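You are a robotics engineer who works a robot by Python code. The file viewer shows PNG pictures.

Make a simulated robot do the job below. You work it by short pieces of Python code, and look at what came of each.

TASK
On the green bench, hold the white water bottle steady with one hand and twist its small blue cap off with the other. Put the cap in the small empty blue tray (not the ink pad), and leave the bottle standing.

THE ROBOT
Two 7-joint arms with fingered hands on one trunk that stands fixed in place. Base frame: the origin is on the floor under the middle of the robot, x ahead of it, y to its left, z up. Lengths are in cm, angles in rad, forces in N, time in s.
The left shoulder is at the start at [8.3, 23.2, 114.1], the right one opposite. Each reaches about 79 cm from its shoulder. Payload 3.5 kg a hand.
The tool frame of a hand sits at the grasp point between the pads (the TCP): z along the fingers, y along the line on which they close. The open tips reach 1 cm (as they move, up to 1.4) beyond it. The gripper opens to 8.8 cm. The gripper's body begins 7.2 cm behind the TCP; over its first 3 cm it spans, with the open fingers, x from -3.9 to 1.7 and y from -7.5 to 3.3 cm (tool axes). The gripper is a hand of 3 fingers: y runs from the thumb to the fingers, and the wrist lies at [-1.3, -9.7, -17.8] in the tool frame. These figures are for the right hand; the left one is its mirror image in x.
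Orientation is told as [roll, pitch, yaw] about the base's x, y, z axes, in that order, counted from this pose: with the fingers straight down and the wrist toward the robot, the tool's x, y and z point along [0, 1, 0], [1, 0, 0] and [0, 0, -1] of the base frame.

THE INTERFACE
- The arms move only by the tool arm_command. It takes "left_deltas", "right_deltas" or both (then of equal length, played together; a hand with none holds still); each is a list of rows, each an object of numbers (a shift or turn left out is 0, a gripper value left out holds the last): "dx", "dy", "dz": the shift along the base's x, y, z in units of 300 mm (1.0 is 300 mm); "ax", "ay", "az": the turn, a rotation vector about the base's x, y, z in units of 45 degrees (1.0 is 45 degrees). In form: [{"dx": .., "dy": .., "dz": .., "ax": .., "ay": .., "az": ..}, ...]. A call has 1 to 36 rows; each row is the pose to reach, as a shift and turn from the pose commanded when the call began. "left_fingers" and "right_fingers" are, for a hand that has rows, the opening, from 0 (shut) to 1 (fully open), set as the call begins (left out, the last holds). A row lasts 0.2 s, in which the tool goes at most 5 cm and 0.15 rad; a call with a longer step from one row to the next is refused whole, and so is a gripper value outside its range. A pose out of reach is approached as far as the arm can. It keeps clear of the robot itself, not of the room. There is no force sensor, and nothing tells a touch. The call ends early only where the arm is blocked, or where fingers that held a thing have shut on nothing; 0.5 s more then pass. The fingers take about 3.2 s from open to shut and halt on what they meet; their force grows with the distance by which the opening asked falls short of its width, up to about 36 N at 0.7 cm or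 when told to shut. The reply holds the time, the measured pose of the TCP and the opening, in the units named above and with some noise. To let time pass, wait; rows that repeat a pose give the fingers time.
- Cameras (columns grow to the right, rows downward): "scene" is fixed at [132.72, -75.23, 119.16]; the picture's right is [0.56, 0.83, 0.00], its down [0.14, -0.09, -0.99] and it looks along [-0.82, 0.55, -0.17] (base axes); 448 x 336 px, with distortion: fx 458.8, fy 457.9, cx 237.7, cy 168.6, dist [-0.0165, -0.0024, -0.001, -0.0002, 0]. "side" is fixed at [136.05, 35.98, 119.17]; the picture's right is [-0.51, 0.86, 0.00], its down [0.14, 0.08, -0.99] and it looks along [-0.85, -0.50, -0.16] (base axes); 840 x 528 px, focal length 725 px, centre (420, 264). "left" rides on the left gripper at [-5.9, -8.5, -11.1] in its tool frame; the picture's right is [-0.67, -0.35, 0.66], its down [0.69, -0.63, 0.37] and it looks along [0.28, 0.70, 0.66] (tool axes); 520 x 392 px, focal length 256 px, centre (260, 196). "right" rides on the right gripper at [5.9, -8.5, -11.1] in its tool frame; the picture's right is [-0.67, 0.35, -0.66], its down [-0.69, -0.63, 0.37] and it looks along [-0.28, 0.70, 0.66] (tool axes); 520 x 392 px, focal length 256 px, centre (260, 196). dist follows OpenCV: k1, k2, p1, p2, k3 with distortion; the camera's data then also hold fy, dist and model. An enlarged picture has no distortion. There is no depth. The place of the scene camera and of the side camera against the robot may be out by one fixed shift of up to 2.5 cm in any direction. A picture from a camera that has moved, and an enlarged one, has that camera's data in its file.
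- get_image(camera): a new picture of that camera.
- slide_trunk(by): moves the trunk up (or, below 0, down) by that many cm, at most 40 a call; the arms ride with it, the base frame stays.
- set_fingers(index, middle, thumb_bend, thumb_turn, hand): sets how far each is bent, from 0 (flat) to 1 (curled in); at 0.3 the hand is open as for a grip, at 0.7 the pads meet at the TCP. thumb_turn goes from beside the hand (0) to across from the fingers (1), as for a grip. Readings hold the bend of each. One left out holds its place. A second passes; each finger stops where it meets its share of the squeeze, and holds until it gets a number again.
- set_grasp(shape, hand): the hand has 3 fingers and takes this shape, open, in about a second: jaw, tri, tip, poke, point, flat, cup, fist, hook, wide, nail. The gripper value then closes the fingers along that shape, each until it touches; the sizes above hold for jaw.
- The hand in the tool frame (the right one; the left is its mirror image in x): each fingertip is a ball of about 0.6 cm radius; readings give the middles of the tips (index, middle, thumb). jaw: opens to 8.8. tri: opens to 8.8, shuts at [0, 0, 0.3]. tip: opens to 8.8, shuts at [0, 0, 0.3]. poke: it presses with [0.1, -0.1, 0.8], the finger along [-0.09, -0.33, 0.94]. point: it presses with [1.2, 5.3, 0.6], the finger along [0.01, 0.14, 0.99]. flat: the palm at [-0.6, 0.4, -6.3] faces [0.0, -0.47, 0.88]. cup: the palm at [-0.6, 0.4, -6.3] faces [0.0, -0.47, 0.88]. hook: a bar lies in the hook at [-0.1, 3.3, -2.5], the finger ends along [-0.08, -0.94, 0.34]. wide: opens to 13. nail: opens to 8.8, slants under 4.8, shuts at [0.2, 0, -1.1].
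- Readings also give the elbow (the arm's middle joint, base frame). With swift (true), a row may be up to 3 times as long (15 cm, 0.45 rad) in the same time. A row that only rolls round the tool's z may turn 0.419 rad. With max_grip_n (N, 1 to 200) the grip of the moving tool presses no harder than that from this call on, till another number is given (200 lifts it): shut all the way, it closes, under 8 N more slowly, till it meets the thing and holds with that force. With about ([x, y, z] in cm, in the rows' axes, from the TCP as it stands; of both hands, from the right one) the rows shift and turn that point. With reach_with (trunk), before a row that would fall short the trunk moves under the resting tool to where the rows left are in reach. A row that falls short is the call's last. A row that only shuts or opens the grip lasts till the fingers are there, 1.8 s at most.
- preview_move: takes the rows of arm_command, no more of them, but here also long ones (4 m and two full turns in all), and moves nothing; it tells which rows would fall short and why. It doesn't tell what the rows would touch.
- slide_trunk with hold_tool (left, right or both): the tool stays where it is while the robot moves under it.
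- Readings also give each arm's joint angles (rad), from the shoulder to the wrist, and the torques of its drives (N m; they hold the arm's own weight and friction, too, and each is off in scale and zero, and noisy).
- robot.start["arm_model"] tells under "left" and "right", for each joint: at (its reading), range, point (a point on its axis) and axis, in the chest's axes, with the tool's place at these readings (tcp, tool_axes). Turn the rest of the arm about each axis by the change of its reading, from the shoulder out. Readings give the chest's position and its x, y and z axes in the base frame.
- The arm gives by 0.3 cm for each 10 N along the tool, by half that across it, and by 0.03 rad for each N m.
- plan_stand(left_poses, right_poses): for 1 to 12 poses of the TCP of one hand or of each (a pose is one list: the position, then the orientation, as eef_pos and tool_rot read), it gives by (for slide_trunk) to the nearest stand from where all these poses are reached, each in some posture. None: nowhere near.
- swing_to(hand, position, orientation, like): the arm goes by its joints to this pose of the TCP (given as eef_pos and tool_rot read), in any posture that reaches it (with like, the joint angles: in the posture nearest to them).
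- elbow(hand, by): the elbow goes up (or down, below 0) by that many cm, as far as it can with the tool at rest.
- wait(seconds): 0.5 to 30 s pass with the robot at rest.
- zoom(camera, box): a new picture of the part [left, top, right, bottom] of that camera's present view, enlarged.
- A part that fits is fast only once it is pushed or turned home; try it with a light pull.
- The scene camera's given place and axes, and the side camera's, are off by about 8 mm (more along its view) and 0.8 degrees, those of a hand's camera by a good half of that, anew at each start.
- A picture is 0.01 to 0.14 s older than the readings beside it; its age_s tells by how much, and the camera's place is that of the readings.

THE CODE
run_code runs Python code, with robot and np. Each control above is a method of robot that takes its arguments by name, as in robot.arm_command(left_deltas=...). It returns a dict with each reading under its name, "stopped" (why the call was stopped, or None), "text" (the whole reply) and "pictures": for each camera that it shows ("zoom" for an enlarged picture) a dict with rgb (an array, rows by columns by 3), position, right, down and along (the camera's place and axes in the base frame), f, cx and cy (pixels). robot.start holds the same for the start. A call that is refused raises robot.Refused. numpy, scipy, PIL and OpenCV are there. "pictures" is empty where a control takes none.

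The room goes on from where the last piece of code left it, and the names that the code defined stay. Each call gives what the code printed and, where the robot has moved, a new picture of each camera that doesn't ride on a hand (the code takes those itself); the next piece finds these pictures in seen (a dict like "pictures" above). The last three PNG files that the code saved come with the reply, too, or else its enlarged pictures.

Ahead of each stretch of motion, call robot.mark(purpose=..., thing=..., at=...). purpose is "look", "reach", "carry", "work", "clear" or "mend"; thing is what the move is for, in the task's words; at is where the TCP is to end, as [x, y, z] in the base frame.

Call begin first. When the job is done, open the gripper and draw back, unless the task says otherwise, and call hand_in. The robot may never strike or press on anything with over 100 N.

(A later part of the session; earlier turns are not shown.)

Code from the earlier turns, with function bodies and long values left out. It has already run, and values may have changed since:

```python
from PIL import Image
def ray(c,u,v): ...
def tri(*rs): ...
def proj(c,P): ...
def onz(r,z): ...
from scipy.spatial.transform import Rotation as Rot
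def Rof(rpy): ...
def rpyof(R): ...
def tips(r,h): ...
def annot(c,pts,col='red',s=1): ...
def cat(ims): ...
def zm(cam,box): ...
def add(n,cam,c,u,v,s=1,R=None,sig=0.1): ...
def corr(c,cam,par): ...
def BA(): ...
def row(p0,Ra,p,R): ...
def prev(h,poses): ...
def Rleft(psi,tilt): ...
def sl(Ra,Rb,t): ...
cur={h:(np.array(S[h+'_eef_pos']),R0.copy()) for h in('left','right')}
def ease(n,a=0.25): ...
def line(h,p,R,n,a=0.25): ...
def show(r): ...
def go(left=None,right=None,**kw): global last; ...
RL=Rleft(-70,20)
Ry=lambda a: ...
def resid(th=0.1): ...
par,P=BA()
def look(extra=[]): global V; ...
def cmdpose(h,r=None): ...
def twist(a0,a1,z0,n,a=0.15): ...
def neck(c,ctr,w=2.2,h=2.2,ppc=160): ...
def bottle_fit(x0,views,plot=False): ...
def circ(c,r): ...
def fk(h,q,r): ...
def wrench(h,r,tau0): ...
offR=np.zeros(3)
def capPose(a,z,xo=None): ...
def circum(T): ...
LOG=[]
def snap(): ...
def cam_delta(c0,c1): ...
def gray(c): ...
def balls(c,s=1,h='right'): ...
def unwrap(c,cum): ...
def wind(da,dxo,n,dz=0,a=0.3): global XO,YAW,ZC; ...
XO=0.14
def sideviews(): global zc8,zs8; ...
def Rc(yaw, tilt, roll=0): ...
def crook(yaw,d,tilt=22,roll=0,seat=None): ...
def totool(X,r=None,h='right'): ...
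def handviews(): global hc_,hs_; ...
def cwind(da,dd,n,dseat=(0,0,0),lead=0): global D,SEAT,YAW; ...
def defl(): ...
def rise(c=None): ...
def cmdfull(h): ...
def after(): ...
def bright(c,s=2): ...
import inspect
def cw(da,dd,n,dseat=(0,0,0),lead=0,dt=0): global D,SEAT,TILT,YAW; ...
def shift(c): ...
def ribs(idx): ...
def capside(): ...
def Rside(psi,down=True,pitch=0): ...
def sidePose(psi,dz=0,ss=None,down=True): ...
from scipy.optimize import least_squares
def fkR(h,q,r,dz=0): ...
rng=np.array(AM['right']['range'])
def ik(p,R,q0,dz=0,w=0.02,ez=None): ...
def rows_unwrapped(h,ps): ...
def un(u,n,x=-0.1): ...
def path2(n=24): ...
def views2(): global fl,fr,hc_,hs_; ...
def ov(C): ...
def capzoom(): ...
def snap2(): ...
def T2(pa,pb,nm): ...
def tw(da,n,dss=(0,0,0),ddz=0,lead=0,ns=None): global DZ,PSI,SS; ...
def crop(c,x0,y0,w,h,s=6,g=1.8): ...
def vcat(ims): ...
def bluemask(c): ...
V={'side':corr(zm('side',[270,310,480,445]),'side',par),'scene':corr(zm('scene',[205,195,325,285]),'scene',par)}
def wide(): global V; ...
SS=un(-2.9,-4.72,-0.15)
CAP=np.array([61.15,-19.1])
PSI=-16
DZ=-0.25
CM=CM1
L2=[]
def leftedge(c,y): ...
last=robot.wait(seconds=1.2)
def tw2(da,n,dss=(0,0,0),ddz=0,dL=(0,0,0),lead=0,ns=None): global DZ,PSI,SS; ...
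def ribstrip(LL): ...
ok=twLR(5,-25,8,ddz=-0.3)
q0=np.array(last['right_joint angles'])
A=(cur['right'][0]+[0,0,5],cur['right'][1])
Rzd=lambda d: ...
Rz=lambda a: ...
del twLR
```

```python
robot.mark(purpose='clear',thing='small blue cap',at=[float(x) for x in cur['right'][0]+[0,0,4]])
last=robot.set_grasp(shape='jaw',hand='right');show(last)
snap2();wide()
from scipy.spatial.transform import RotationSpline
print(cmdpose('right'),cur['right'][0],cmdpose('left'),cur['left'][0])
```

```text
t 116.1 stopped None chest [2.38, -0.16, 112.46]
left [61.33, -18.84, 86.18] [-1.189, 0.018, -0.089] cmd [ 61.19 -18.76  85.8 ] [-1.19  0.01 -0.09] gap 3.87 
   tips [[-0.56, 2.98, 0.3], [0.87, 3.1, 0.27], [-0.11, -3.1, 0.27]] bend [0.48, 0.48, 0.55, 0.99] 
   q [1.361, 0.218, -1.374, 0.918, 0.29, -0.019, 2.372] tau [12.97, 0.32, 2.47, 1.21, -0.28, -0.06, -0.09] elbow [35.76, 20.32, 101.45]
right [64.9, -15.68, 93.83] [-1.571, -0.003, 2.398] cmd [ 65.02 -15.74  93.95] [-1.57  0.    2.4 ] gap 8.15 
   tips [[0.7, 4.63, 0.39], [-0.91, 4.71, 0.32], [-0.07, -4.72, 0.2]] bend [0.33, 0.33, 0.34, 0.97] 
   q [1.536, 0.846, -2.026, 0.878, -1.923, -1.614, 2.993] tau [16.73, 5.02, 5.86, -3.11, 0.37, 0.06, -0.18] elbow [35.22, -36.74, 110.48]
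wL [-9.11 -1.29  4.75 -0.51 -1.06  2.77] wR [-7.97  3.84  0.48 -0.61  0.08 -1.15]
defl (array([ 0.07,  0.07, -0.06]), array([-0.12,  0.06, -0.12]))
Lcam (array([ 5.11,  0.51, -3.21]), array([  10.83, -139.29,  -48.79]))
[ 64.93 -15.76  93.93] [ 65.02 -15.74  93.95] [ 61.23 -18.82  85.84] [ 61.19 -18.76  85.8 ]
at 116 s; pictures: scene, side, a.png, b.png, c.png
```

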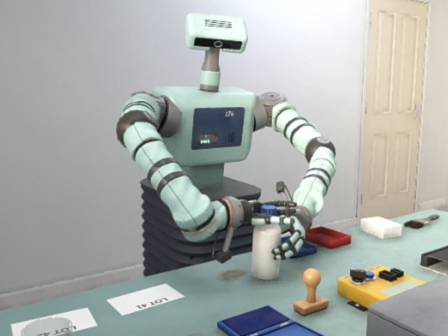

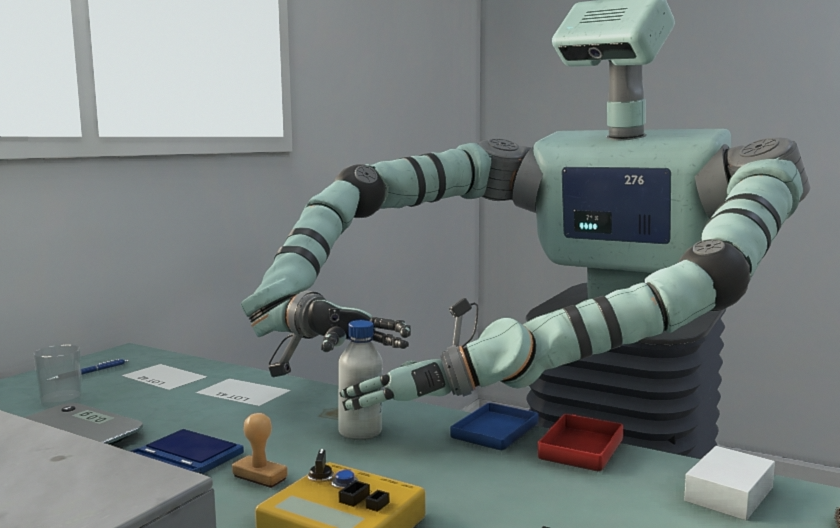

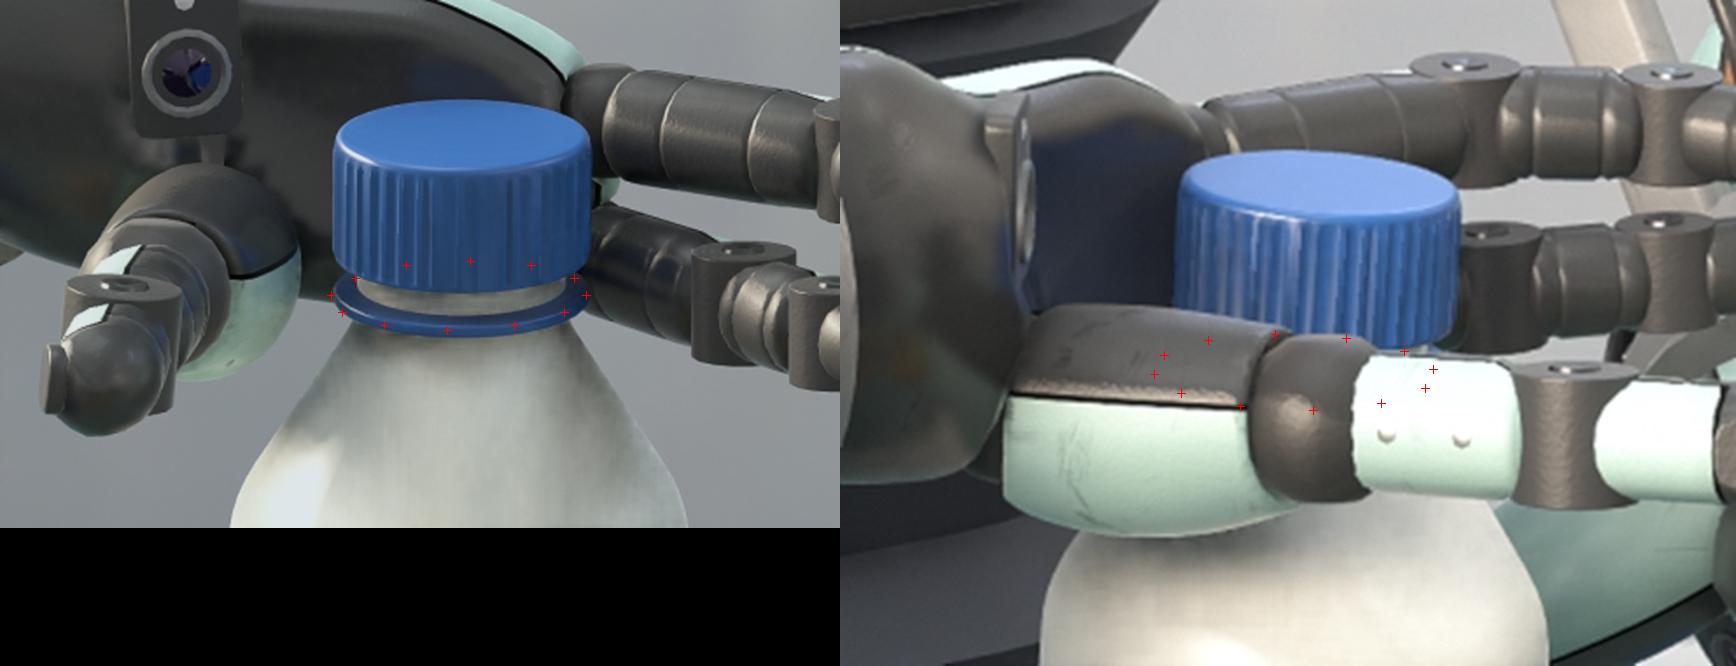

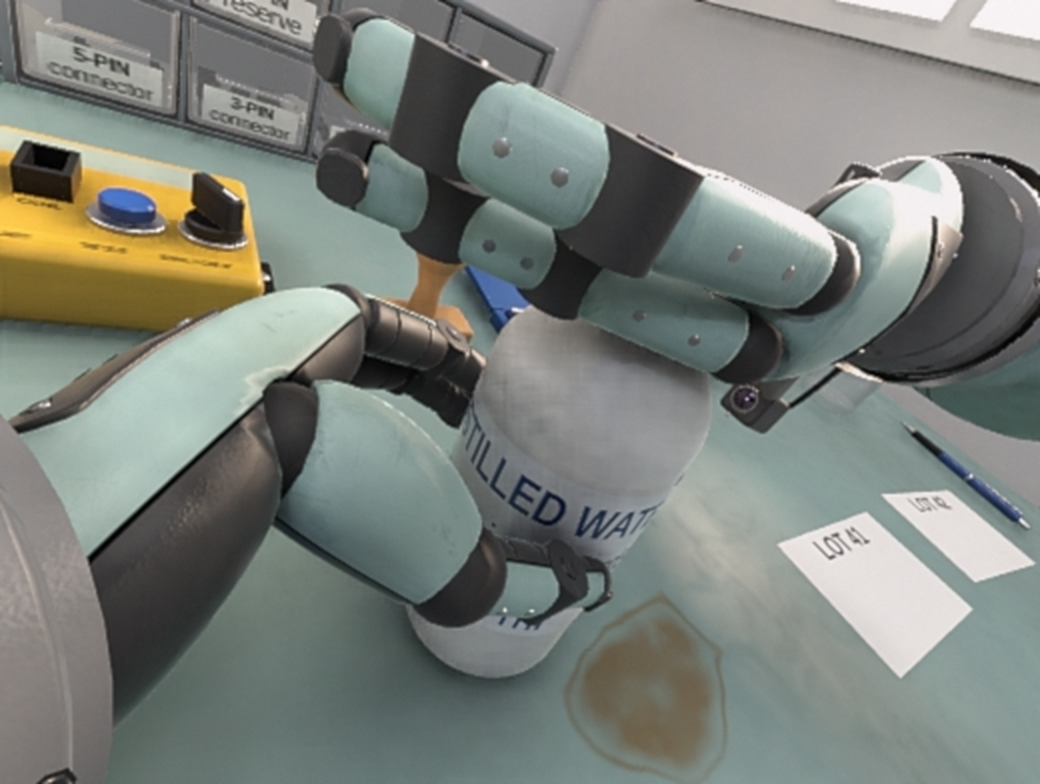

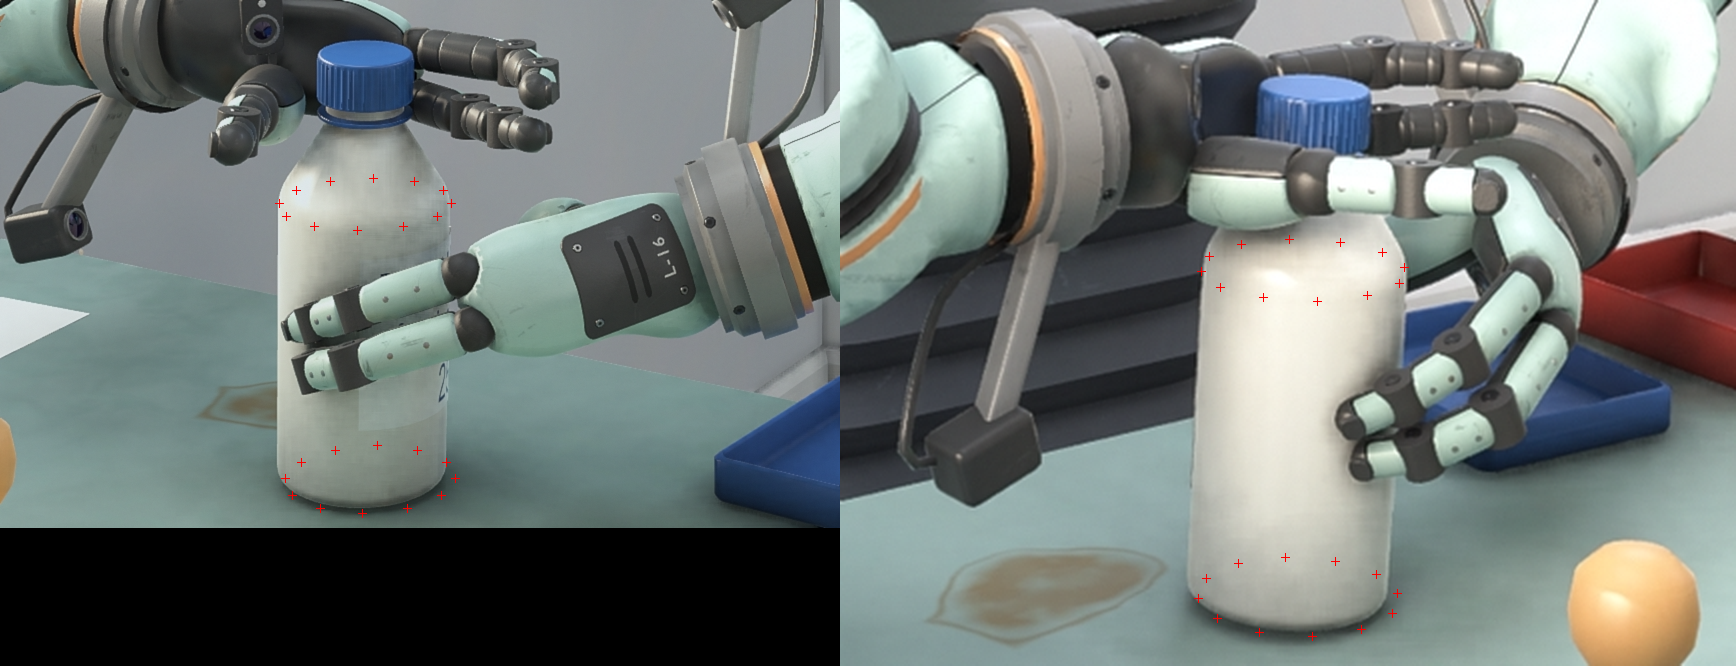

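```python
import inspect
wide()
a=zm('side',[200,230,560,460]);b=zm('scene',[165,140,365,290])
Image.fromarray(a['rgb']).save('a.png');Image.fromarray(b['rgb']).resize((896,672),Image.LANCZOS).save('b.png')
print(CM,SS,offR,XO)
```

```text
[ 61.2 -19.1  94.4] [-0.15  0.55 -5.06] [0. 0. 0.] 0.14
at 116 s; pictures: c.png, a.png, b.png
```

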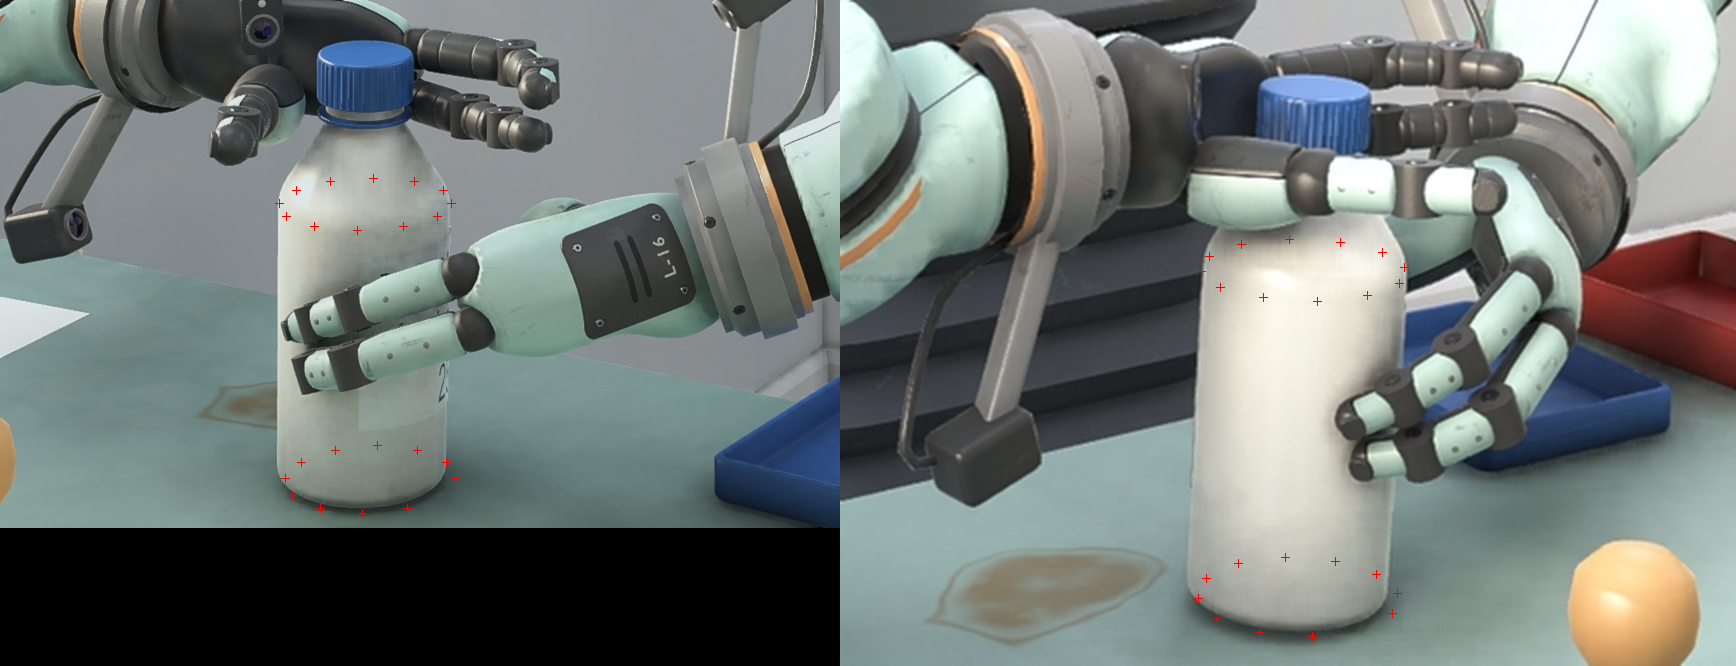

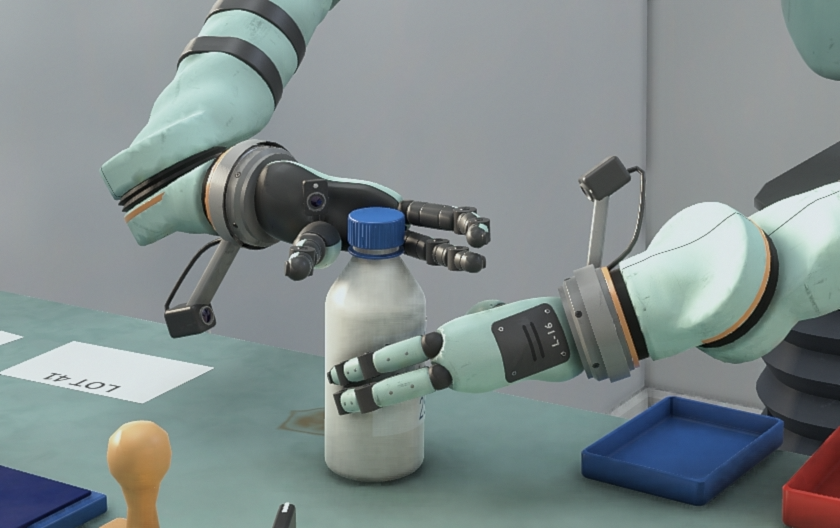

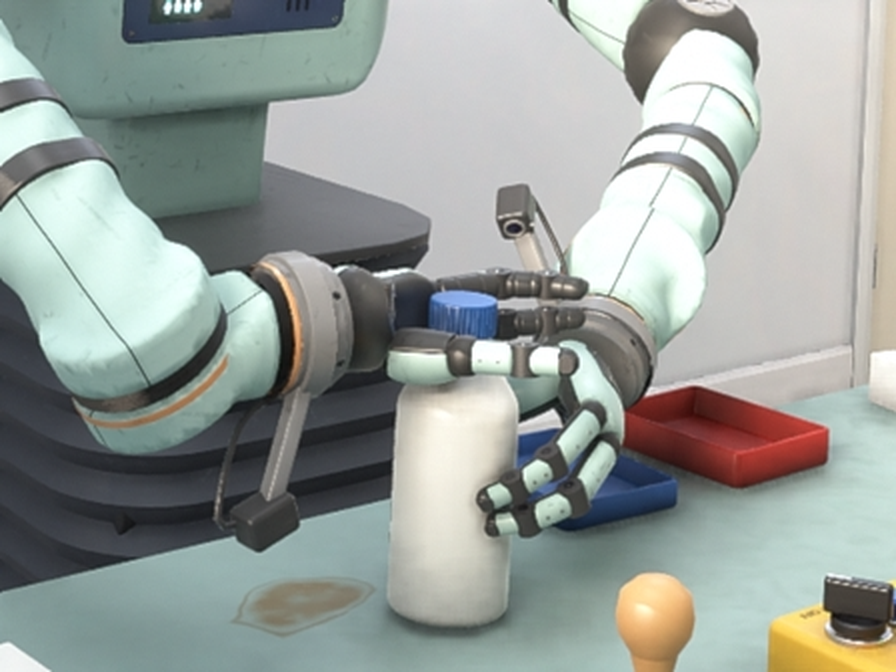

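```python
from scipy.ndimage import map_coordinates, gaussian_filter1d
def edges(pic,c,z,r,win=0.55):
    # lateral offsets (cm) of left/right silhouette edges near centre c at height z
    P=np.array(pic['position']);d=np.r_[c,z]-P;d[2]=0;d/=np.linalg.norm(d);s=np.array([d[1],-d[0],0])
    out=[]
    im=pic['rgb'].astype(float)
    for sg in(-1,1):
        t=sg*r+np.linspace(-win,win,111)
        prof=0
        for dz in np.linspace(-.2,.2,7):
            uv=np.array([proj(pic,np.r_[c,z+dz]+s*k) for k in t])
            prof=prof+np.stack([map_coordinates(im[...,ch],[uv[:,1]-.5,uv[:,0]-.5],order=1) for ch in range(3)],1)
        g=np.linalg.norm(gaussian_filter1d(prof/7,3,axis=0,order=1),axis=1)
        i=g[5:-5].argmax()+5;out+= [t[i],g[i]]
    return s,out
for k in V:
    for z in (81.2,82,83,84,86,88,89,89.5,94.5):
        c=np.array([61.1,-19.55])+np.array([.25,.65])*(z-80.15)/14.4
        s,o=edges(V[k],c,z,2.92 if z<92 else 1.6)
        print(k,z,np.round(o,2),'w',round(o[2]-o[0],2),'off',round((o[0]+o[2])/2+(c-CAP)@s[:2],2))
    print(s)
print(rpyof(cur['left'][1]),rng)
```

```text
side 81.2 [-2.88 12.6   2.95  5.45] w 5.83 off -0.27
side 82 [-2.87 14.2   2.96  3.15] w 5.83 off -0.24
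side 83 [-2.88 19.38  2.66  9.04] w 5.54 off -0.37
side 84 [-2.87 14.49  2.86  5.97] w 5.73 off -0.24
side 86 [-2.87 16.77  3.33 10.21] w 6.2 off 0.05
side 88 [-2.88 15.85  2.86  6.07] w 5.74 off -0.14
side 89 [-2.88 17.19  2.85  2.66] w 5.73 off -0.12
side 89.5 [-2.88 17.34  2.94  3.51] w 5.82 off -0.06
side 94.5 [-1.61 12.6   1.94  9.73] w 3.55 off 0.21
[-0.58  0.82  0.  ]
scene 81.2 [-2.89  2.94  2.93  8.41] w 5.82 off -0.32
scene 82 [-2.91  3.07  2.93  6.52] w 5.84 off -0.29
scene 83 [-2.92  2.01  2.96  3.56] w 5.88 off -0.23
scene 84 [-2.87  5.11  3.25  9.71] w 6.12 off -0.02
scene 86 [-2.94 16.13  2.67  8.53] w 5.61 off -0.25
scene 88 [-2.95 15.    2.94 11.21] w 5.89 off -0.03
scene 89 [-2.95 18.17  2.92  2.62] w 5.87 off 0.01
scene 89.5 [-2.93 19.58  2.9  11.93] w 5.83 off 0.03
scene 94.5 [-1.64  6.15  1.56  5.  ] w 3.2 off 0.24
[0.62 0.79 0.  ]
[-1.19  0.01 -0.09] [[-1.15  2.97]
 [-0.4   2.57]
 [-2.57  2.57]
 [ 0.03  2.51]
 [-2.86  2.86]
 [-2.86  2.86]
 [-3.    3.  ]]
at 116 s; pictures: none, as the robot has not moved
```

```python
B=np.array([61.08,-19.51,80.15]);ax=np.array([0.016,0.0406,1]);ax/=np.linalg.norm(ax)
piv=B+2.6*np.r_[ax[:2]/np.linalg.norm(ax[:2]),0]
wv=np.cross(ax,[0,0,1])
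pL,RLn=cur['left']
def leftpose(s1,s2):
    Q=Rot.from_rotvec(wv*s1).as_matrix();p=piv+Q@(pL-piv);R=Q@RLn
    Z=Rzd(23*s2);return (B+Z@(p-B),Z@R)
print(leftpose(1,1)[0],rpyof(leftpose(1,1)[1]))
p0,Ra=cur['right'];Rb=Ry(-88)
w=Rot.from_matrix(Rb@Ra.T).as_rotvec();a=np.linalg.norm(w);wl=w/a*(a-2*np.pi);print(np.degrees(a),wl/np.linalg.norm(wl))
rr=last
q=np.array(last['right_joint angles'])
for t in np.linspace(0,1,15):
    R=Rot.from_rotvec(wl*t).as_matrix()@Ra
    p=np.array([63,-20,99.5])*(1-t)+np.array([61.1,-19.5,97.5])*t
    q,e,PP=ik(p,R,q)
    print(round(t,2),q,round(e,3),'cam',p+R@[5.9,-8.5,-11.1],'wr',p+R@[-1.3,-9.7,-17.8],'el',PP[3])
```

```text
[ 60.9  -19.02  85.71] [-1.14 -0.    0.31]
148.26115215776352 [ 0.67  0.31 -0.68]
0.0 [ 1.79  0.93 -2.44  1.04 -1.58 -1.8   2.99] 0.157 cam [ 61.77 -33.93  93.6 ] wr [ 58.13 -39.68 100.8 ] el [ 34.58 -37.87 117.49]
0.07 [ 1.77  0.99 -2.41  1.23 -1.43 -1.69  2.87] 0.0 cam [ 58.71 -32.17  91.36] wr [ 54.55 -38.43  97.82] el [ 33.66 -39.42 117.49]
0.14 [ 1.74  1.04 -2.35  1.42 -1.23 -1.61  2.72] 0.0 cam [ 55.89 -29.6   89.73] wr [ 51.07 -36.13  95.42] el [ 32.88 -40.66 117.15]
0.21 [ 1.69  1.07 -2.27  1.58 -1.   -1.59  2.58] 0.0 cam [ 53.5  -26.38  88.8 ] wr [ 47.94 -32.91  93.76] el [ 32.39 -41.5  116.3 ]
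0.29 [ 1.63  1.07 -2.15  1.72 -0.74 -1.63  2.47] 0.0 cam [ 51.68 -22.73  88.64] wr [ 45.34 -29.02  92.95] el [ 32.21 -41.88 114.99]
0.36 [ 1.55  1.05 -2.    1.82 -0.46 -1.72  2.38] 0.0 cam [ 50.55 -18.91  89.25] wr [ 43.46 -24.71  93.03] el [ 32.34 -41.79 113.23]
0.43 [ 1.46  1.01 -1.82  1.88 -0.18 -1.85  2.34] 0.0 cam [ 50.2  -15.18  90.56] wr [ 42.42 -20.27  93.99] el [ 32.66 -41.22 111.01]
0.5 [ 1.36  0.94 -1.6   1.89  0.09 -2.01  2.33] 0.0 cam [ 50.62 -11.78  92.49] wr [ 42.27 -16.02  95.75] el [ 33.05 -40.12 108.32]
0.57 [ 1.27  0.84 -1.36  1.87  0.32 -2.19  2.34] 0.0 cam [51.78 -8.97 94.89] wr [ 43.03 -12.24  98.18] el [ 33.35 -38.36 105.13]
0.64 [ 1.17  0.7  -1.11  1.8   0.5  -2.38  2.37] 0.0 cam [53.59 -6.92 97.58] wr [ 44.62  -9.2  101.1 ] el [ 33.45 -35.65 101.61]
0.71 [ 1.1   0.53 -0.84  1.69  0.61 -2.56  2.41] 0.0 cam [ 55.92  -5.78 100.36] wr [ 46.92  -7.11 104.3 ] el [ 33.34 -31.68  98.31]
0.79 [ 1.08  0.33 -0.58  1.56  0.64 -2.73  2.45] 0.0 cam [ 58.59  -5.62 103.04] wr [ 49.78  -6.1  107.55] el [ 33.19 -26.65  96.28]
0.86 [ 1.11  0.13 -0.3   1.41  0.59 -2.85  2.5 ] 0.0 cam [ 61.42  -6.46 105.42] wr [ 52.98  -6.24 110.6 ] el [ 33.2  -21.29  96.22]
0.93 [ 1.2  -0.05  0.05  1.25  0.39 -2.85  2.48] 0.0 cam [ 64.19  -8.22 107.32] wr [ 56.28  -7.52 113.25] el [ 33.45 -16.26  98.19]
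1.0 [ 1.36 -0.14  0.42  1.09  0.22 -2.85  2.52] 0.0 cam [ 66.7 -10.8 108.6] wr [ 59.46  -9.85 115.3 ] el [ 34.28 -13.18 101.91]
at 116 s; pictures: none, as the robot has not moved
```

```python
q0=np.array(last['right_joint angles'])
qT,e,PP=ik(np.array([61.1,-19.5,97.5]),Ry(-88),np.array([2.07,0.55,-2.16,1.1,2.42,-1.85,2.91]));print(qT,e)
Rp=None;tot=0
for t in np.linspace(0,1,15):
    PP,p,R=fkR('right',q0+(qT-q0)*t,last)
    if Rp is not None: tot+=Rot.from_matrix(R@Rp.T).magnitude()
    Rp=R
    print(round(t,2),p,rpyof(R),'z',R[:,2],'cam-p',R@[5.9,-8.5,-11.1],'wr-p',R@[-1.3,-9.7,-17.8],round(np.degrees(tot)))
keys=[Rside(47.5),Rside(-10),Rc(-30,32),Ry(-88)]
for A,Bk in zip(keys[:-1],keys[1:]):
    print(np.degrees(Rot.from_matrix(Bk@A.T).magnitude()))
    for t in np.linspace(0,1,6):
        R=sl(A,Bk,t);print('  z',R[:,2],'cam-p',R@[5.9,-8.5,-11.1],'wr-p',R@[-1.3,-9.7,-17.8])
```

```text
[ 2.11  0.56 -2.16  1.1   2.46 -1.9   2.9 ] 1.7471332254107853e-06
0.0 [ 64.54 -15.58  94.33] [-1.57  0.    2.4 ] z [0.68 0.74 0.  ] cam-p [ -1.27 -13.92  -5.9 ] wr-p [ -4.94 -19.66   1.3 ] 0
0.07 [ 67.53 -14.68 100.56] [-1.74 -0.19  2.29] z [0.76 0.63 0.17] cam-p [ -2.9  -11.72  -9.19] wr-p [ -7.27 -18.63  -3.59] 16
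0.14 [ 70.31 -15.23 106.24] [-1.9  -0.4   2.22] z [0.83 0.47 0.29] cam-p [ -4.33  -8.61 -11.72] wr-p [ -9.49 -16.15  -7.87] 32
0.21 [ 72.78 -17.   110.95] [-2.04 -0.62  2.16] z [0.89 0.28 0.36] cam-p [ -5.51  -4.87 -13.28] wr-p [-11.51 -12.46 -11.17] 48
0.29 [ 74.86 -19.63 114.42] [-2.17 -0.85  2.13] z [0.92 0.08 0.37] cam-p [ -6.39  -0.79 -13.74] wr-p [-13.25  -7.92 -13.21] 64
0.36 [ 76.47 -22.73 116.46] [-2.32 -1.08  2.13] z [ 0.94 -0.12  0.32] cam-p [ -6.93   3.29 -13.1 ] wr-p [-14.62  -2.92 -13.8 ] 80
0.43 [ 77.52 -25.89 117.02] [-2.53 -1.31  2.2 ] z [ 0.93 -0.3   0.21] cam-p [ -7.09   7.06 -11.41] wr-p [-15.54   2.11 -12.91] 96
0.5 [ 77.93 -28.68 116.2 ] [ 2.58 -1.51 -3.04] z [ 0.9  -0.44  0.05] cam-p [-6.83 10.25 -8.86] wr-p [-15.93   6.76 -10.64] 111
0.57 [ 77.64 -30.76 114.2 ] [ 0.91 -1.34 -1.49] z [ 0.83 -0.54 -0.14] cam-p [-6.14 12.66 -5.68] wr-p [-15.72  10.66  -7.19] 127
0.64 [ 76.61 -31.83 111.34] [ 0.68 -1.11 -1.39] z [ 0.74 -0.57 -0.35] cam-p [-5.01 14.17 -2.13] wr-p [-14.87  13.54  -2.89] 142
0.71 [ 74.81 -31.72 107.98] [ 0.53 -0.88 -1.38] z [ 0.63 -0.55 -0.55] cam-p [-3.46 14.7   1.47] wr-p [-13.34  15.2    1.9 ] 158
0.79 [ 72.26 -30.36 104.53] [ 0.4  -0.65 -1.39] z [ 0.49 -0.48 -0.73] cam-p [-1.53 14.3   4.83] wr-p [-11.17  15.56   6.75] 173
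0.86 [ 69.05 -27.77 101.39] [ 0.28 -0.43 -1.42] z [ 0.33 -0.35 -0.88] cam-p [ 0.69 13.06  7.69] wr-p [-8.41 14.67 11.26] 188
0.93 [ 65.27 -24.08  98.95] [ 0.15 -0.21 -1.47] z [ 0.17 -0.19 -0.97] cam-p [ 3.11 11.13  9.83] wr-p [-5.18 12.63 15.05] 203
1.0 [ 61.1 -19.5  97.5] [ 0.    0.   -1.54] z [-0. -0. -1.] cam-p [ 5.6  8.7 11.1] wr-p [-1.64  9.65 17.8 ] 219
57.500000000000014
  z [0.68 0.74 0.  ] cam-p [ -1.23 -13.93  -5.9 ] wr-p [ -4.87 -19.68   1.3 ]
  z [0.81 0.59 0.  ] cam-p [ -3.98 -13.4   -5.9 ] wr-p [ -8.7  -18.31   1.3 ]
  z [0.91 0.41 0.  ] cam-p [ -6.58 -12.34  -5.9 ] wr-p [-12.17 -16.21   1.3 ]
  z [0.97 0.22 0.  ] cam-p [ -8.9  -10.78  -5.9 ] wr-p [-15.16 -13.46   1.3 ]
  z [1.   0.03 0.  ] cam-p [-10.87  -8.79  -5.9 ] wr-p [-17.54 -10.16   1.3 ]
  z [ 0.98 -0.17  0.  ] cam-p [-12.41  -6.44  -5.9 ] wr-p [-19.21  -6.46   1.3 ]
153.38095801323698
  z [ 0.98 -0.17  0.  ] cam-p [-12.41  -6.44  -5.9 ] wr-p [-19.21  -6.46   1.3 ]
  z [ 0.82 -0.46 -0.33] cam-p [-14.81   0.07  -3.3 ] wr-p [-19.59  -0.15   5.38]
  z [ 0.5  -0.56 -0.66] cam-p [-13.96   5.79   1.34] wr-p [-16.71   4.26  10.74]
  z [ 0.11 -0.44 -0.89] cam-p [-10.1    9.11   6.73] wr-p [-11.38   5.55  15.89]
  z [-0.25 -0.14 -0.96] cam-p [-4.31  9.1  11.35] wr-p [-5.09  3.34 19.38]
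  z [-0.46  0.26 -0.85] cam-p [ 1.8   5.77 13.92] wr-p [ 0.39 -1.73 20.24]
65.5636447985022
  z [-0.46  0.26 -0.85] cam-p [ 1.8   5.77 13.92] wr-p [ 0.39 -1.73 20.24]
  z [-0.35  0.26 -0.9 ] cam-p [ 2.22  6.75 13.41] wr-p [-0.96  0.36 20.29]
  z [-0.25  0.23 -0.94] cam-p [ 2.84  7.56 12.85] wr-p [-1.88  2.66 20.05]
  z [-0.15  0.17 -0.97] cam-p [ 3.64  8.18 12.25] wr-p [-2.31  5.06 19.54]
  z [-0.07  0.09 -0.99] cam-p [ 4.58  8.57 11.66] wr-p [-2.23  7.43 18.77]
  z [ 0.  0. -1.] cam-p [ 5.6  8.7 11.1] wr-p [-1.64  9.65 17.8 ]
at 116 s; pictures: none, as the robot has not moved
```

```python
import time
def segd(P,a,b):
    ab=b-a;t=np.clip((P-a)@ab/(ab@ab),0,1);return np.linalg.norm(P-(a+t[:,None]*ab),axis=1)
RP=np.array([[0.5,4.9,0.2],[-0.9,5,0.3],[0,-5,0.1],[1,4.5,-3],[-1.3,4.5,-3],[0.5,-4,-3],[0.8,-3,-6.5],[0,3,-6],[-0.5,-1,-9.5],[-1,-4,-12.5],[5.9,-8.9,-11.6],[3,-7,-12.5],[-1.3,-9.7,-17.8]])
RR=np.array([.7,.7,.7,.9,.9,.9,1.4,1.8,2.8,3.8,2.2,1.5,4.5])
def obst(pl,Rl):
    T=lambda v:pl+Rl@np.array(v)
    return [(np.array([61.1,-19.45,80]),np.array([61.1,-19.35,90]),2.95),(np.array([61.2,-19.3,90]),np.array([61.2,-19.3,94.3]),1.9),
      (T([-5.9,-8.9,-11.6]),T([-1,-5.5,-12.5]),2.3),(T([0,0,-6]),T([1.3,-9.7,-17.8]),4.5),(T([1.3,-9.7,-17.8]),np.array([36,16,101]),5.5),
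      (np.array([77.8,-21.9,80]),np.array([77.8,-21.9,87]),2.5)]
OB=obst(*leftpose(1,1));OB0=obst(*leftpose(0,0))
def clear(p,R,OB=OB):
    P=p+RP@R.T
    return np.array([segd(P,a,b)-r-RR for a,b,r in OB])
pS=p0+np.array([-0.5,-0.6,4.3]);RS=Rside(40);pE=np.array([61.1,-19.5,98.0])
qS,e,_=ik(pS,RS,q0);qT,e2,_=ik(pE,Ry(-88),qT);print(qS,e,qT,e2,clear(pS,RS).min(),clear(pE,Ry(-88)).min())
ts=np.linspace(0,1,21)
def qpath(x,ts):
    c=x.reshape(3,7)
    return qS+(qT-qS)*ts[:,None]+sum(np.sin((k+1)*np.pi*ts)[:,None]*c[k] for k in range(3))
def res(x):
    Q=qpath(x,ts);F=[fkR('right',q,last) for q in Q]
    P=np.array([f[1] for f in F]);Rs=Rot.from_matrix([f[2] for f in F])
    w=(Rs[1:]*Rs[:-1].inv()).as_rotvec()
    need=np.minimum(3.5,1.5+15*np.minimum(ts,1-ts))
    cl=np.concatenate([np.maximum(0,n-clear(f[1],f[2])).ravel() for f,n in zip(F,need)])
    lim=np.r_[np.maximum(0,Q-(rng[:,1]-.04)).ravel(),np.maximum(0,rng[:,0]+.04-Q).ravel()]
    return np.r_[np.diff(P,axis=0).ravel(),14*w.ravel(),(np.diff(Q,axis=0)*[25,25,25,10,4,4,4]).ravel(),4*cl,60*lim,2*np.diff(P,2,axis=0).ravel(),20*np.diff(w,axis=0).ravel()]
t_=time.time();s=least_squares(res,np.zeros(21),max_nfev=30);print(time.time()-t_,s.cost)
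XP=s.x;Rp=None;tot=0
for t,q in zip(ts,qpath(XP,ts)):
    PP,p,R=fkR('right',q,last)
    if Rp is not None: tot+=Rot.from_matrix(R@Rp.T).magnitude()
    Rp=R;c=clear(p,R)
    print(round(t,2),p,'z',R[:,2],'cam',p+R@[5.9,-8.5,-11.1],q,round(np.degrees(tot)),round(c.min(),1),np.unravel_index(c.argmin(),c.shape))
```

```text
[ 1.66  1.   -2.07  1.17 -1.91 -1.36  2.82] 2.416765667279765e-05 [ 2.12  0.57 -2.16  1.1   2.47 -1.91  2.89] 3.468489340284288e-07 1.4290493369648818 3.403841923524001
2.2347323894500732 108.87198106024603
0.0 [ 64.52 -16.34  98.25] z [0.77 0.64 0.  ] cam [ 61.48 -29.99  92.35] [ 1.66  1.   -2.07  1.17 -1.91 -1.36  2.82] 0 1.4 (np.int64(1), np.int64(6))
0.05 [ 65.56 -16.97  99.25] z [ 0.83  0.56 -0.04] cam [ 60.47 -29.71  92.75] [ 1.69  1.03 -2.1   1.23 -1.8  -1.28  2.83] 10 2.2 (np.int64(1), np.int64(6))
0.1 [ 66.47 -17.71 100.06] z [ 0.88  0.48 -0.08] cam [ 59.39 -29.25  93.19] [ 1.72  1.05 -2.13  1.3  -1.68 -1.21  2.83] 19 3.0 (np.int64(1), np.int64(6))
0.15 [ 67.26 -18.44 100.79] z [ 0.91  0.39 -0.14] cam [ 58.34 -28.48  93.74] [ 1.75  1.07 -2.15  1.36 -1.53 -1.14  2.82] 29 3.6 (np.int64(1), np.int64(6))
0.2 [ 67.97 -19.1  101.48] z [ 0.93  0.31 -0.19] cam [ 57.38 -27.37  94.43] [ 1.79  1.09 -2.17  1.43 -1.36 -1.09  2.79] 39 4.2 (np.int64(1), np.int64(6))
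0.25 [ 68.61 -19.65 102.1 ] z [ 0.94  0.23 -0.24] cam [ 56.58 -25.91  95.28] [ 1.82  1.1  -2.19  1.5  -1.16 -1.05  2.73] 50 4.6 (np.int64(1), np.int64(10))
0.3 [ 69.2 -20.1 102.6] z [ 0.94  0.15 -0.3 ] cam [ 56.   -24.14  96.3 ] [ 1.85  1.1  -2.2   1.56 -0.92 -1.03  2.66] 60 3.9 (np.int64(1), np.int64(10))
0.35 [ 69.74 -20.46 102.94] z [ 0.93  0.06 -0.37] cam [ 55.69 -22.15  97.47] [ 1.89  1.09 -2.2   1.62 -0.66 -1.03  2.59] 71 3.4 (np.int64(1), np.int64(10))
0.4 [ 70.21 -20.73 103.08] z [ 0.9  -0.01 -0.44] cam [ 55.68 -20.01  98.75] [ 1.93  1.06 -2.2   1.66 -0.38 -1.05  2.52] 82 3.5 (np.int64(1), np.int64(10))
0.45 [ 70.55 -20.94 103.05] z [ 0.85 -0.09 -0.52] cam [ 56.   -17.8  100.12] [ 1.96  1.03 -2.19  1.69 -0.09 -1.1   2.46] 93 3.4 (np.int64(2), np.int64(10))
0.5 [ 70.71 -21.07 102.91] z [ 0.78 -0.16 -0.6 ] cam [ 56.63 -15.58 101.54] [ 2.    0.98 -2.17  1.69  0.21 -1.17  2.43] 104 3.9 (np.int64(2), np.int64(10))
0.55 [ 70.61 -21.09 102.72] z [ 0.71 -0.22 -0.67] cam [ 57.52 -13.43 102.98] [ 2.03  0.93 -2.15  1.68  0.5  -1.25  2.42] 115 5.4 (np.int64(1), np.int64(2))
0.6 [ 70.23 -20.98 102.53] z [ 0.62 -0.26 -0.74] cam [ 58.59 -11.42 104.41] [ 2.06  0.87 -2.13  1.64  0.78 -1.35  2.44] 126 4.7 (np.int64(1), np.int64(2))
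0.65 [ 69.55 -20.76 102.32] z [ 0.53 -0.28 -0.8 ] cam [ 59.76  -9.69 105.76] [ 2.09  0.81 -2.12  1.59  1.04 -1.45  2.48] 137 4.2 (np.int64(1), np.int64(2))
0.7 [ 68.62 -20.48 102.05] z [ 0.44 -0.29 -0.85] cam [ 60.96  -8.34 106.98] [ 2.11  0.75 -2.1   1.52  1.29 -1.55  2.53] 149 3.9 (np.int64(1), np.int64(2))
0.75 [ 67.49 -20.22 101.65] z [ 0.36 -0.28 -0.89] cam [ 62.13  -7.5  107.97] [ 2.12  0.7  -2.09  1.45  1.52 -1.64  2.6 ] 160 3.7 (np.int64(1), np.int64(2))
0.8 [ 66.24 -20.04 101.08] z [ 0.27 -0.25 -0.93] cam [ 63.24  -7.25 108.68] [ 2.13  0.66 -2.09  1.38  1.73 -1.71  2.67] 170 3.6 (np.int64(1), np.int64(2))
0.85 [ 64.91 -19.97 100.36] z [ 0.19 -0.21 -0.96] cam [ 64.27  -7.57 109.09] [ 2.13  0.62 -2.1   1.3   1.92 -1.78  2.74] 181 3.4 (np.int64(1), np.int64(2))
0.9 [ 63.58 -19.94  99.53] z [ 0.12 -0.15 -0.98] cam [ 65.2   -8.39 109.24] [ 2.13  0.6  -2.11  1.23  2.11 -1.83  2.79] 191 3.3 (np.int64(1), np.int64(2))
0.95 [ 62.29 -19.84  98.7 ] z [ 0.05 -0.08 -1.  ] cam [ 66.01  -9.54 109.2 ] [ 2.13  0.58 -2.13  1.17  2.29 -1.87  2.85] 201 3.2 (np.int64(1), np.int64(2))
1.0 [ 61.1 -19.5  98. ] z [-0. -0. -1.] cam [ 66.7 -10.8 109.1] [ 2.12  0.57 -2.16  1.1   2.47 -1.91  2.89] 211 3.4 (np.int64(1), np.int64(2))
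at 116 s; pictures: none, as the robot has not moved
```

```python
dense=[]
nrm=Ra@np.array([0,-0.47,0.88])
for t in np.linspace(0,1,40,endpoint=False):
    dense.append((p0+(pS-p0)*np.array([1-(1-t)**2,1-(1-t)**2,t]),sl(Ra,RS,t**2)))
for q in qpath(XP,np.linspace(0,1,300)):
    _,p,R=fkR('right',q,last);dense.append((p,Rot.from_matrix(R).as_matrix()))
dense[-1]=(pE,Ry(-88))
def resample(dense,n,vp=1.5,vr=0.14,a=0.08):
    d=[0]+[np.hypot(np.linalg.norm(b[0]-a_[0])/vp*0.6,Rot.from_matrix(b[1]@a_[1].T).magnitude()/vr) for a_,b in zip(dense[:-1],dense[1:])]
    d=np.cumsum(d);d/=d[-1];out=[]
    for s_ in ease(n,a):
        k=np.interp(s_,d,np.arange(len(d)));i=min(int(k),len(d)-2);f=k-i
        out.append((dense[i][0]*(1-f)+dense[i+1][0]*f,sl(dense[i][1],dense[i+1][1],f)))
    return out
PR=resample(dense,34,vp=1.2,a=0.1)
sL=np.r_[np.zeros(5),ease(20,.35),np.ones(9)]
PL=[leftpose(min(1,2*s_),s_) for s_ in sL]
pp=cur['right']
for (p,R),l in zip(PR,PL):
    c=clear(p,R,obst(*l))
    print(p,round(np.linalg.norm(p-pp[0]),2),round(Rot.from_matrix(R@pp[1].T).magnitude(),3),round(c.min(),1),[int(i) for i in np.unravel_index(c.argmin(),c.shape)],'cap in tool',R.T@(np.array([61.32,-18.92,94.5])-p));pp=(p,R)
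t=robot.preview_move(right_deltas=rows_unwrapped('right',PR),left_deltas=rows_unwrapped('left',PL));print(t['text'])
```

```text
[ 64.96 -15.82  94.24] 0.3 0.001 -1.0 [1, 7] cap in tool [-0.26  0.58 -4.74]
[ 64.79 -16.02  95.09] 0.89 0.009 -0.7 [1, 7] cap in tool [ 0.59  0.56 -4.49]
[ 64.61 -16.24  96.46] 1.4 0.036 0.1 [1, 7] cap in tool [ 1.96  0.42 -4.22]
[ 64.52 -16.34  98.1 ] 1.64 0.077 1.4 [1, 6] cap in tool [ 3.6   0.12 -4.11]
[ 65.19 -16.72  98.91] 1.12 0.112 1.9 [1, 6] cap in tool [ 4.54  0.16 -4.33]
[ 65.89 -17.22  99.54] 1.06 0.121 2.5 [1, 6] cap in tool [ 5.38  0.09 -4.5 ]
[ 66.52 -17.76 100.11] 1.0 0.123 3.0 [1, 6] cap in tool [ 6.21 -0.17 -4.62]
[ 67.1  -18.29 100.64] 0.95 0.125 3.5 [1, 6] cap in tool [ 6.99 -0.65 -4.72]
[ 67.64 -18.79 101.15] 0.89 0.127 4.0 [1, 6] cap in tool [ 7.71 -1.36 -4.79]
[ 68.14 -19.24 101.64] 0.83 0.13 4.4 [1, 6] cap in tool [ 8.29 -2.31 -4.84]
[ 68.6  -19.64 102.09] 0.76 0.132 4.6 [1, 10] cap in tool [ 8.69 -3.46 -4.86]
[ 69.04 -19.98 102.48] 0.68 0.134 4.1 [1, 10] cap in tool [ 8.85 -4.77 -4.82]
[ 69.45 -20.27 102.78] 0.59 0.136 3.6 [1, 10] cap in tool [ 8.74 -6.16 -4.71]
[ 69.84 -20.52 102.98] 0.5 0.138 3.4 [1, 10] cap in tool [ 8.34 -7.55 -4.51]
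[ 70.18 -20.72 103.07] 0.41 0.139 3.5 [1, 10] cap in tool [ 7.67 -8.87 -4.21]
[ 70.46 -20.88 103.08] 0.32 0.14 3.9 [1, 10] cap in tool [  6.75 -10.05  -3.79]
[ 70.64 -21.   103.  ] 0.23 0.141 3.6 [2, 10] cap in tool [  5.62 -11.02  -3.23]
[ 70.71 -21.08 102.89] 0.16 0.142 3.9 [2, 10] cap in tool [  4.32 -11.75  -2.54]
[ 70.65 -21.09 102.75] 0.15 0.142 4.9 [2, 10] cap in tool [  2.91 -12.18  -1.71]
[ 70.43 -21.04 102.61] 0.26 0.141 5.0 [1, 2] cap in tool [  1.45 -12.27  -0.77]
[ 70.07 -20.93 102.47] 0.4 0.139 4.6 [1, 2] cap in tool [  0.02 -12.01   0.25]
[ 69.57 -20.77 102.33] 0.54 0.137 4.2 [1, 2] cap in tool [ -1.27 -11.38   1.27]
[ 68.96 -20.58 102.15] 0.67 0.134 4.0 [1, 2] cap in tool [ -2.35 -10.45   2.25]
[ 68.25 -20.39 101.93] 0.77 0.131 3.8 [1, 2] cap in tool [-3.14 -9.27  3.11]
[ 67.47 -20.21 101.64] 0.85 0.129 3.7 [1, 2] cap in tool [-3.61 -7.94  3.81]
[ 66.63 -20.08 101.28] 0.92 0.127 3.6 [1, 2] cap in tool [-3.73 -6.56  4.31]
[ 65.76 -20.   100.84] 0.98 0.124 3.5 [1, 2] cap in tool [-3.54 -5.22  4.6 ]
[ 64.87 -19.97 100.33] 1.03 0.122 3.4 [1, 2] cap in tool [-3.09 -4.01  4.69]
[ 63.97 -19.95  99.77] 1.06 0.121 3.3 [1, 2] cap in tool [-2.45 -2.97  4.59]
[ 63.07 -19.92  99.2 ] 1.07 0.121 3.2 [1, 2] cap in tool [-1.68 -2.1   4.35]
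[ 62.21 -19.83  98.65] 1.03 0.118 3.2 [1, 2] cap in tool [-0.88 -1.4   4.02]
[ 61.58 -19.69  98.27] 0.75 0.09 3.3 [1, 2] cap in tool [-0.26 -0.93  3.73]
[ 61.22 -19.55  98.06] 0.44 0.054 3.4 [1, 2] cap in tool [ 0.12 -0.66  3.56]
[ 61.1 -19.5  98. ] 0.14 0.018 3.4 [1, 2] cap in tool [ 0.24 -0.57  3.5 ]
every row is in reach
left fingertips at the last pose, as now bent (base frame): [[64.0, -18.6, 86.1], [63.9, -18.0, 84.9], [58.1, -20.3, 85.7]]
right fingertips at the last pose, as now bent (base frame): [[61.7, -24.2, 97.6], [60.3, -24.5, 97.6], [60.9, -14.5, 97.9]]
at 116 s; pictures: scene, side
```

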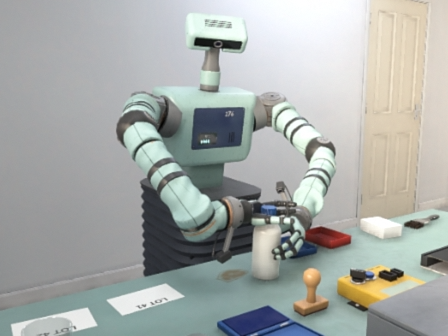

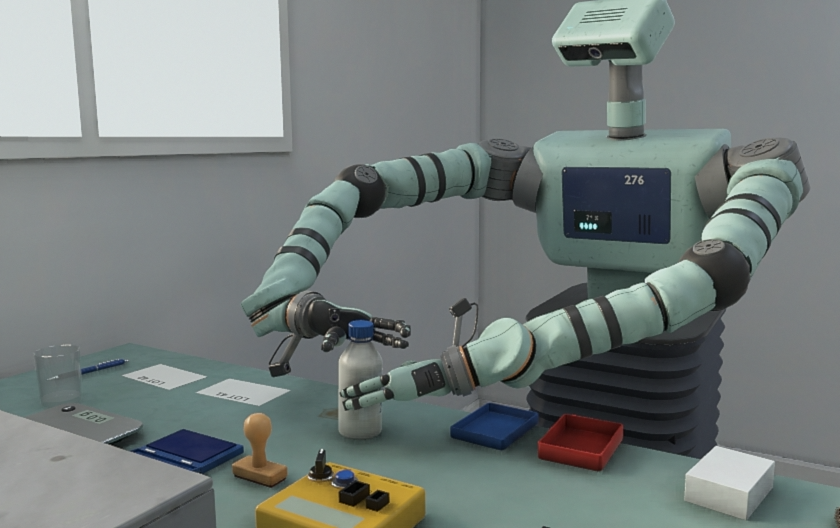

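```python
def go(left=None,right=None,**kw):
    global last
    for h,ps in(('left',left),('right',right)):
        if ps: kw[h+'_deltas']=rows_unwrapped(h,ps)
    r=robot.arm_command(**kw)
    for h,ps in(('left',left),('right',right)):
        if ps: cur[h]=(np.array(ps[-1][0]),ps[-1][1])
    last=r;show(r)
    if r['stopped'] or 'short' in r['text']: print(r['text'])
    return r
robot.mark(purpose='reach',thing='small blue cap',at=[61.1,-19.5,94.7])
r=go(left=PL,right=PR)
wide()
a,b=capzoom();cat([annot(a,circ(np.r_[CAP,93.15],1.6)),annot(b,circ(np.r_[CAP,93.15],1.6),s=2)]).save('a.png')
fr=corr(robot.get_image(camera='right')['pictures']['right'],'right',par);annot(fr,[],s=2).save('b.png')
```

```text
t 117.2 stopped stopped in row 1 (right hand): the held thing left the tool; the commanded pose is now the measured one chest [2.46, -0.03, 112.44]
left [61.28, -18.88, 86.21] [-1.189, 0.018, -0.092] cmd [ 60.9  -19.02  85.71] [-1.14 -0.    0.31] gap 3.84 
   tips [[-0.56, 2.98, 0.3], [0.89, 3.09, 0.37], [-0.11, -3.1, 0.27]] bend [0.48, 0.48, 0.55, 0.99] 
   q [1.365, 0.222, -1.375, 0.925, 0.293, -0.023, 2.372] tau [15.52, 0.25, 5.6, 1.37, -0.26, 0.21, 0.12] elbow [36.17, 20.13, 101.44]
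right [64.88, -15.83, 94.0] [-1.573, -0.003, 2.398] cmd [ 61.1 -19.5  98. ] [ 0.    0.   -1.54] gap 8.21 
   tips [[0.5, 4.72, 0.25], [-0.92, 5.07, 0.24], [-0.05, -5.01, 0.08]] bend [0.31, 0.3, 0.34, 0.97] 
   q [1.539, 0.853, -2.026, 0.89, -1.923, -1.611, 2.988] tau [16.63, 6.25, 5.75, -2.41, 0.36, 0.0, -0.12] elbow [35.33, -37.32, 110.6]
time_s: 117.2
left_eef_pos: [61.28, -18.88, 86.21]
left_tool_rot: [-1.189, 0.018, -0.092]
left_finger_gap: 3.84
left_shape: jaw
left_bend: [0.48, 0.48, 0.55, 0.99]
left_fingertips: [[-0.56, 2.98, 0.3], [0.89, 3.09, 0.37], [-0.11, -3.1, 0.27]]
left_joint angles: [1.365, 0.222, -1.375, 0.925, 0.293, -0.023, 2.372]
left_joint torques: [15.52, 0.25, 5.6, 1.37, -0.26, 0.21, 0.12]
left_elbow: [36.17, 20.13, 101.44]
right_eef_pos: [64.88, -15.83, 94.0]
right_tool_rot: [-1.573, -0.003, 2.398]
right_finger_gap: 8.21
right_shape: jaw
right_bend: [0.31, 0.3, 0.34, 0.97]
right_fingertips: [[0.5, 4.72, 0.25], [-0.92, 5.07, 0.24], [-0.05, -5.01, 0.08]]
right_joint angles: [1.539, 0.853, -2.026, 0.89, -1.923, -1.611, 2.988]
right_joint torques: [16.63, 6.25, 5.75, -2.41, 0.36, 0.0, -0.12]
right_elbow: [35.33, -37.32, 110.6]
left joints allow a turn about the tool's z of: [0.524, -0.524]
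right joints allow a turn about the tool's z of: [0.0, -2.094]
trunk travel left (down, up): [-20.2, 25.2]
chest position: [2.46, -0.03, 112.44]
chest axes: [[0.9851, 0.0002, -0.1723], [0.0, 1.0, 0.0012], [0.1723, -0.0012, 0.9851]]
stopped in row 1 (right hand): the held thing left the tool; the commanded pose is now the measured one
at 117 s; pictures: scene, side, c.png, a.png, b.png
```

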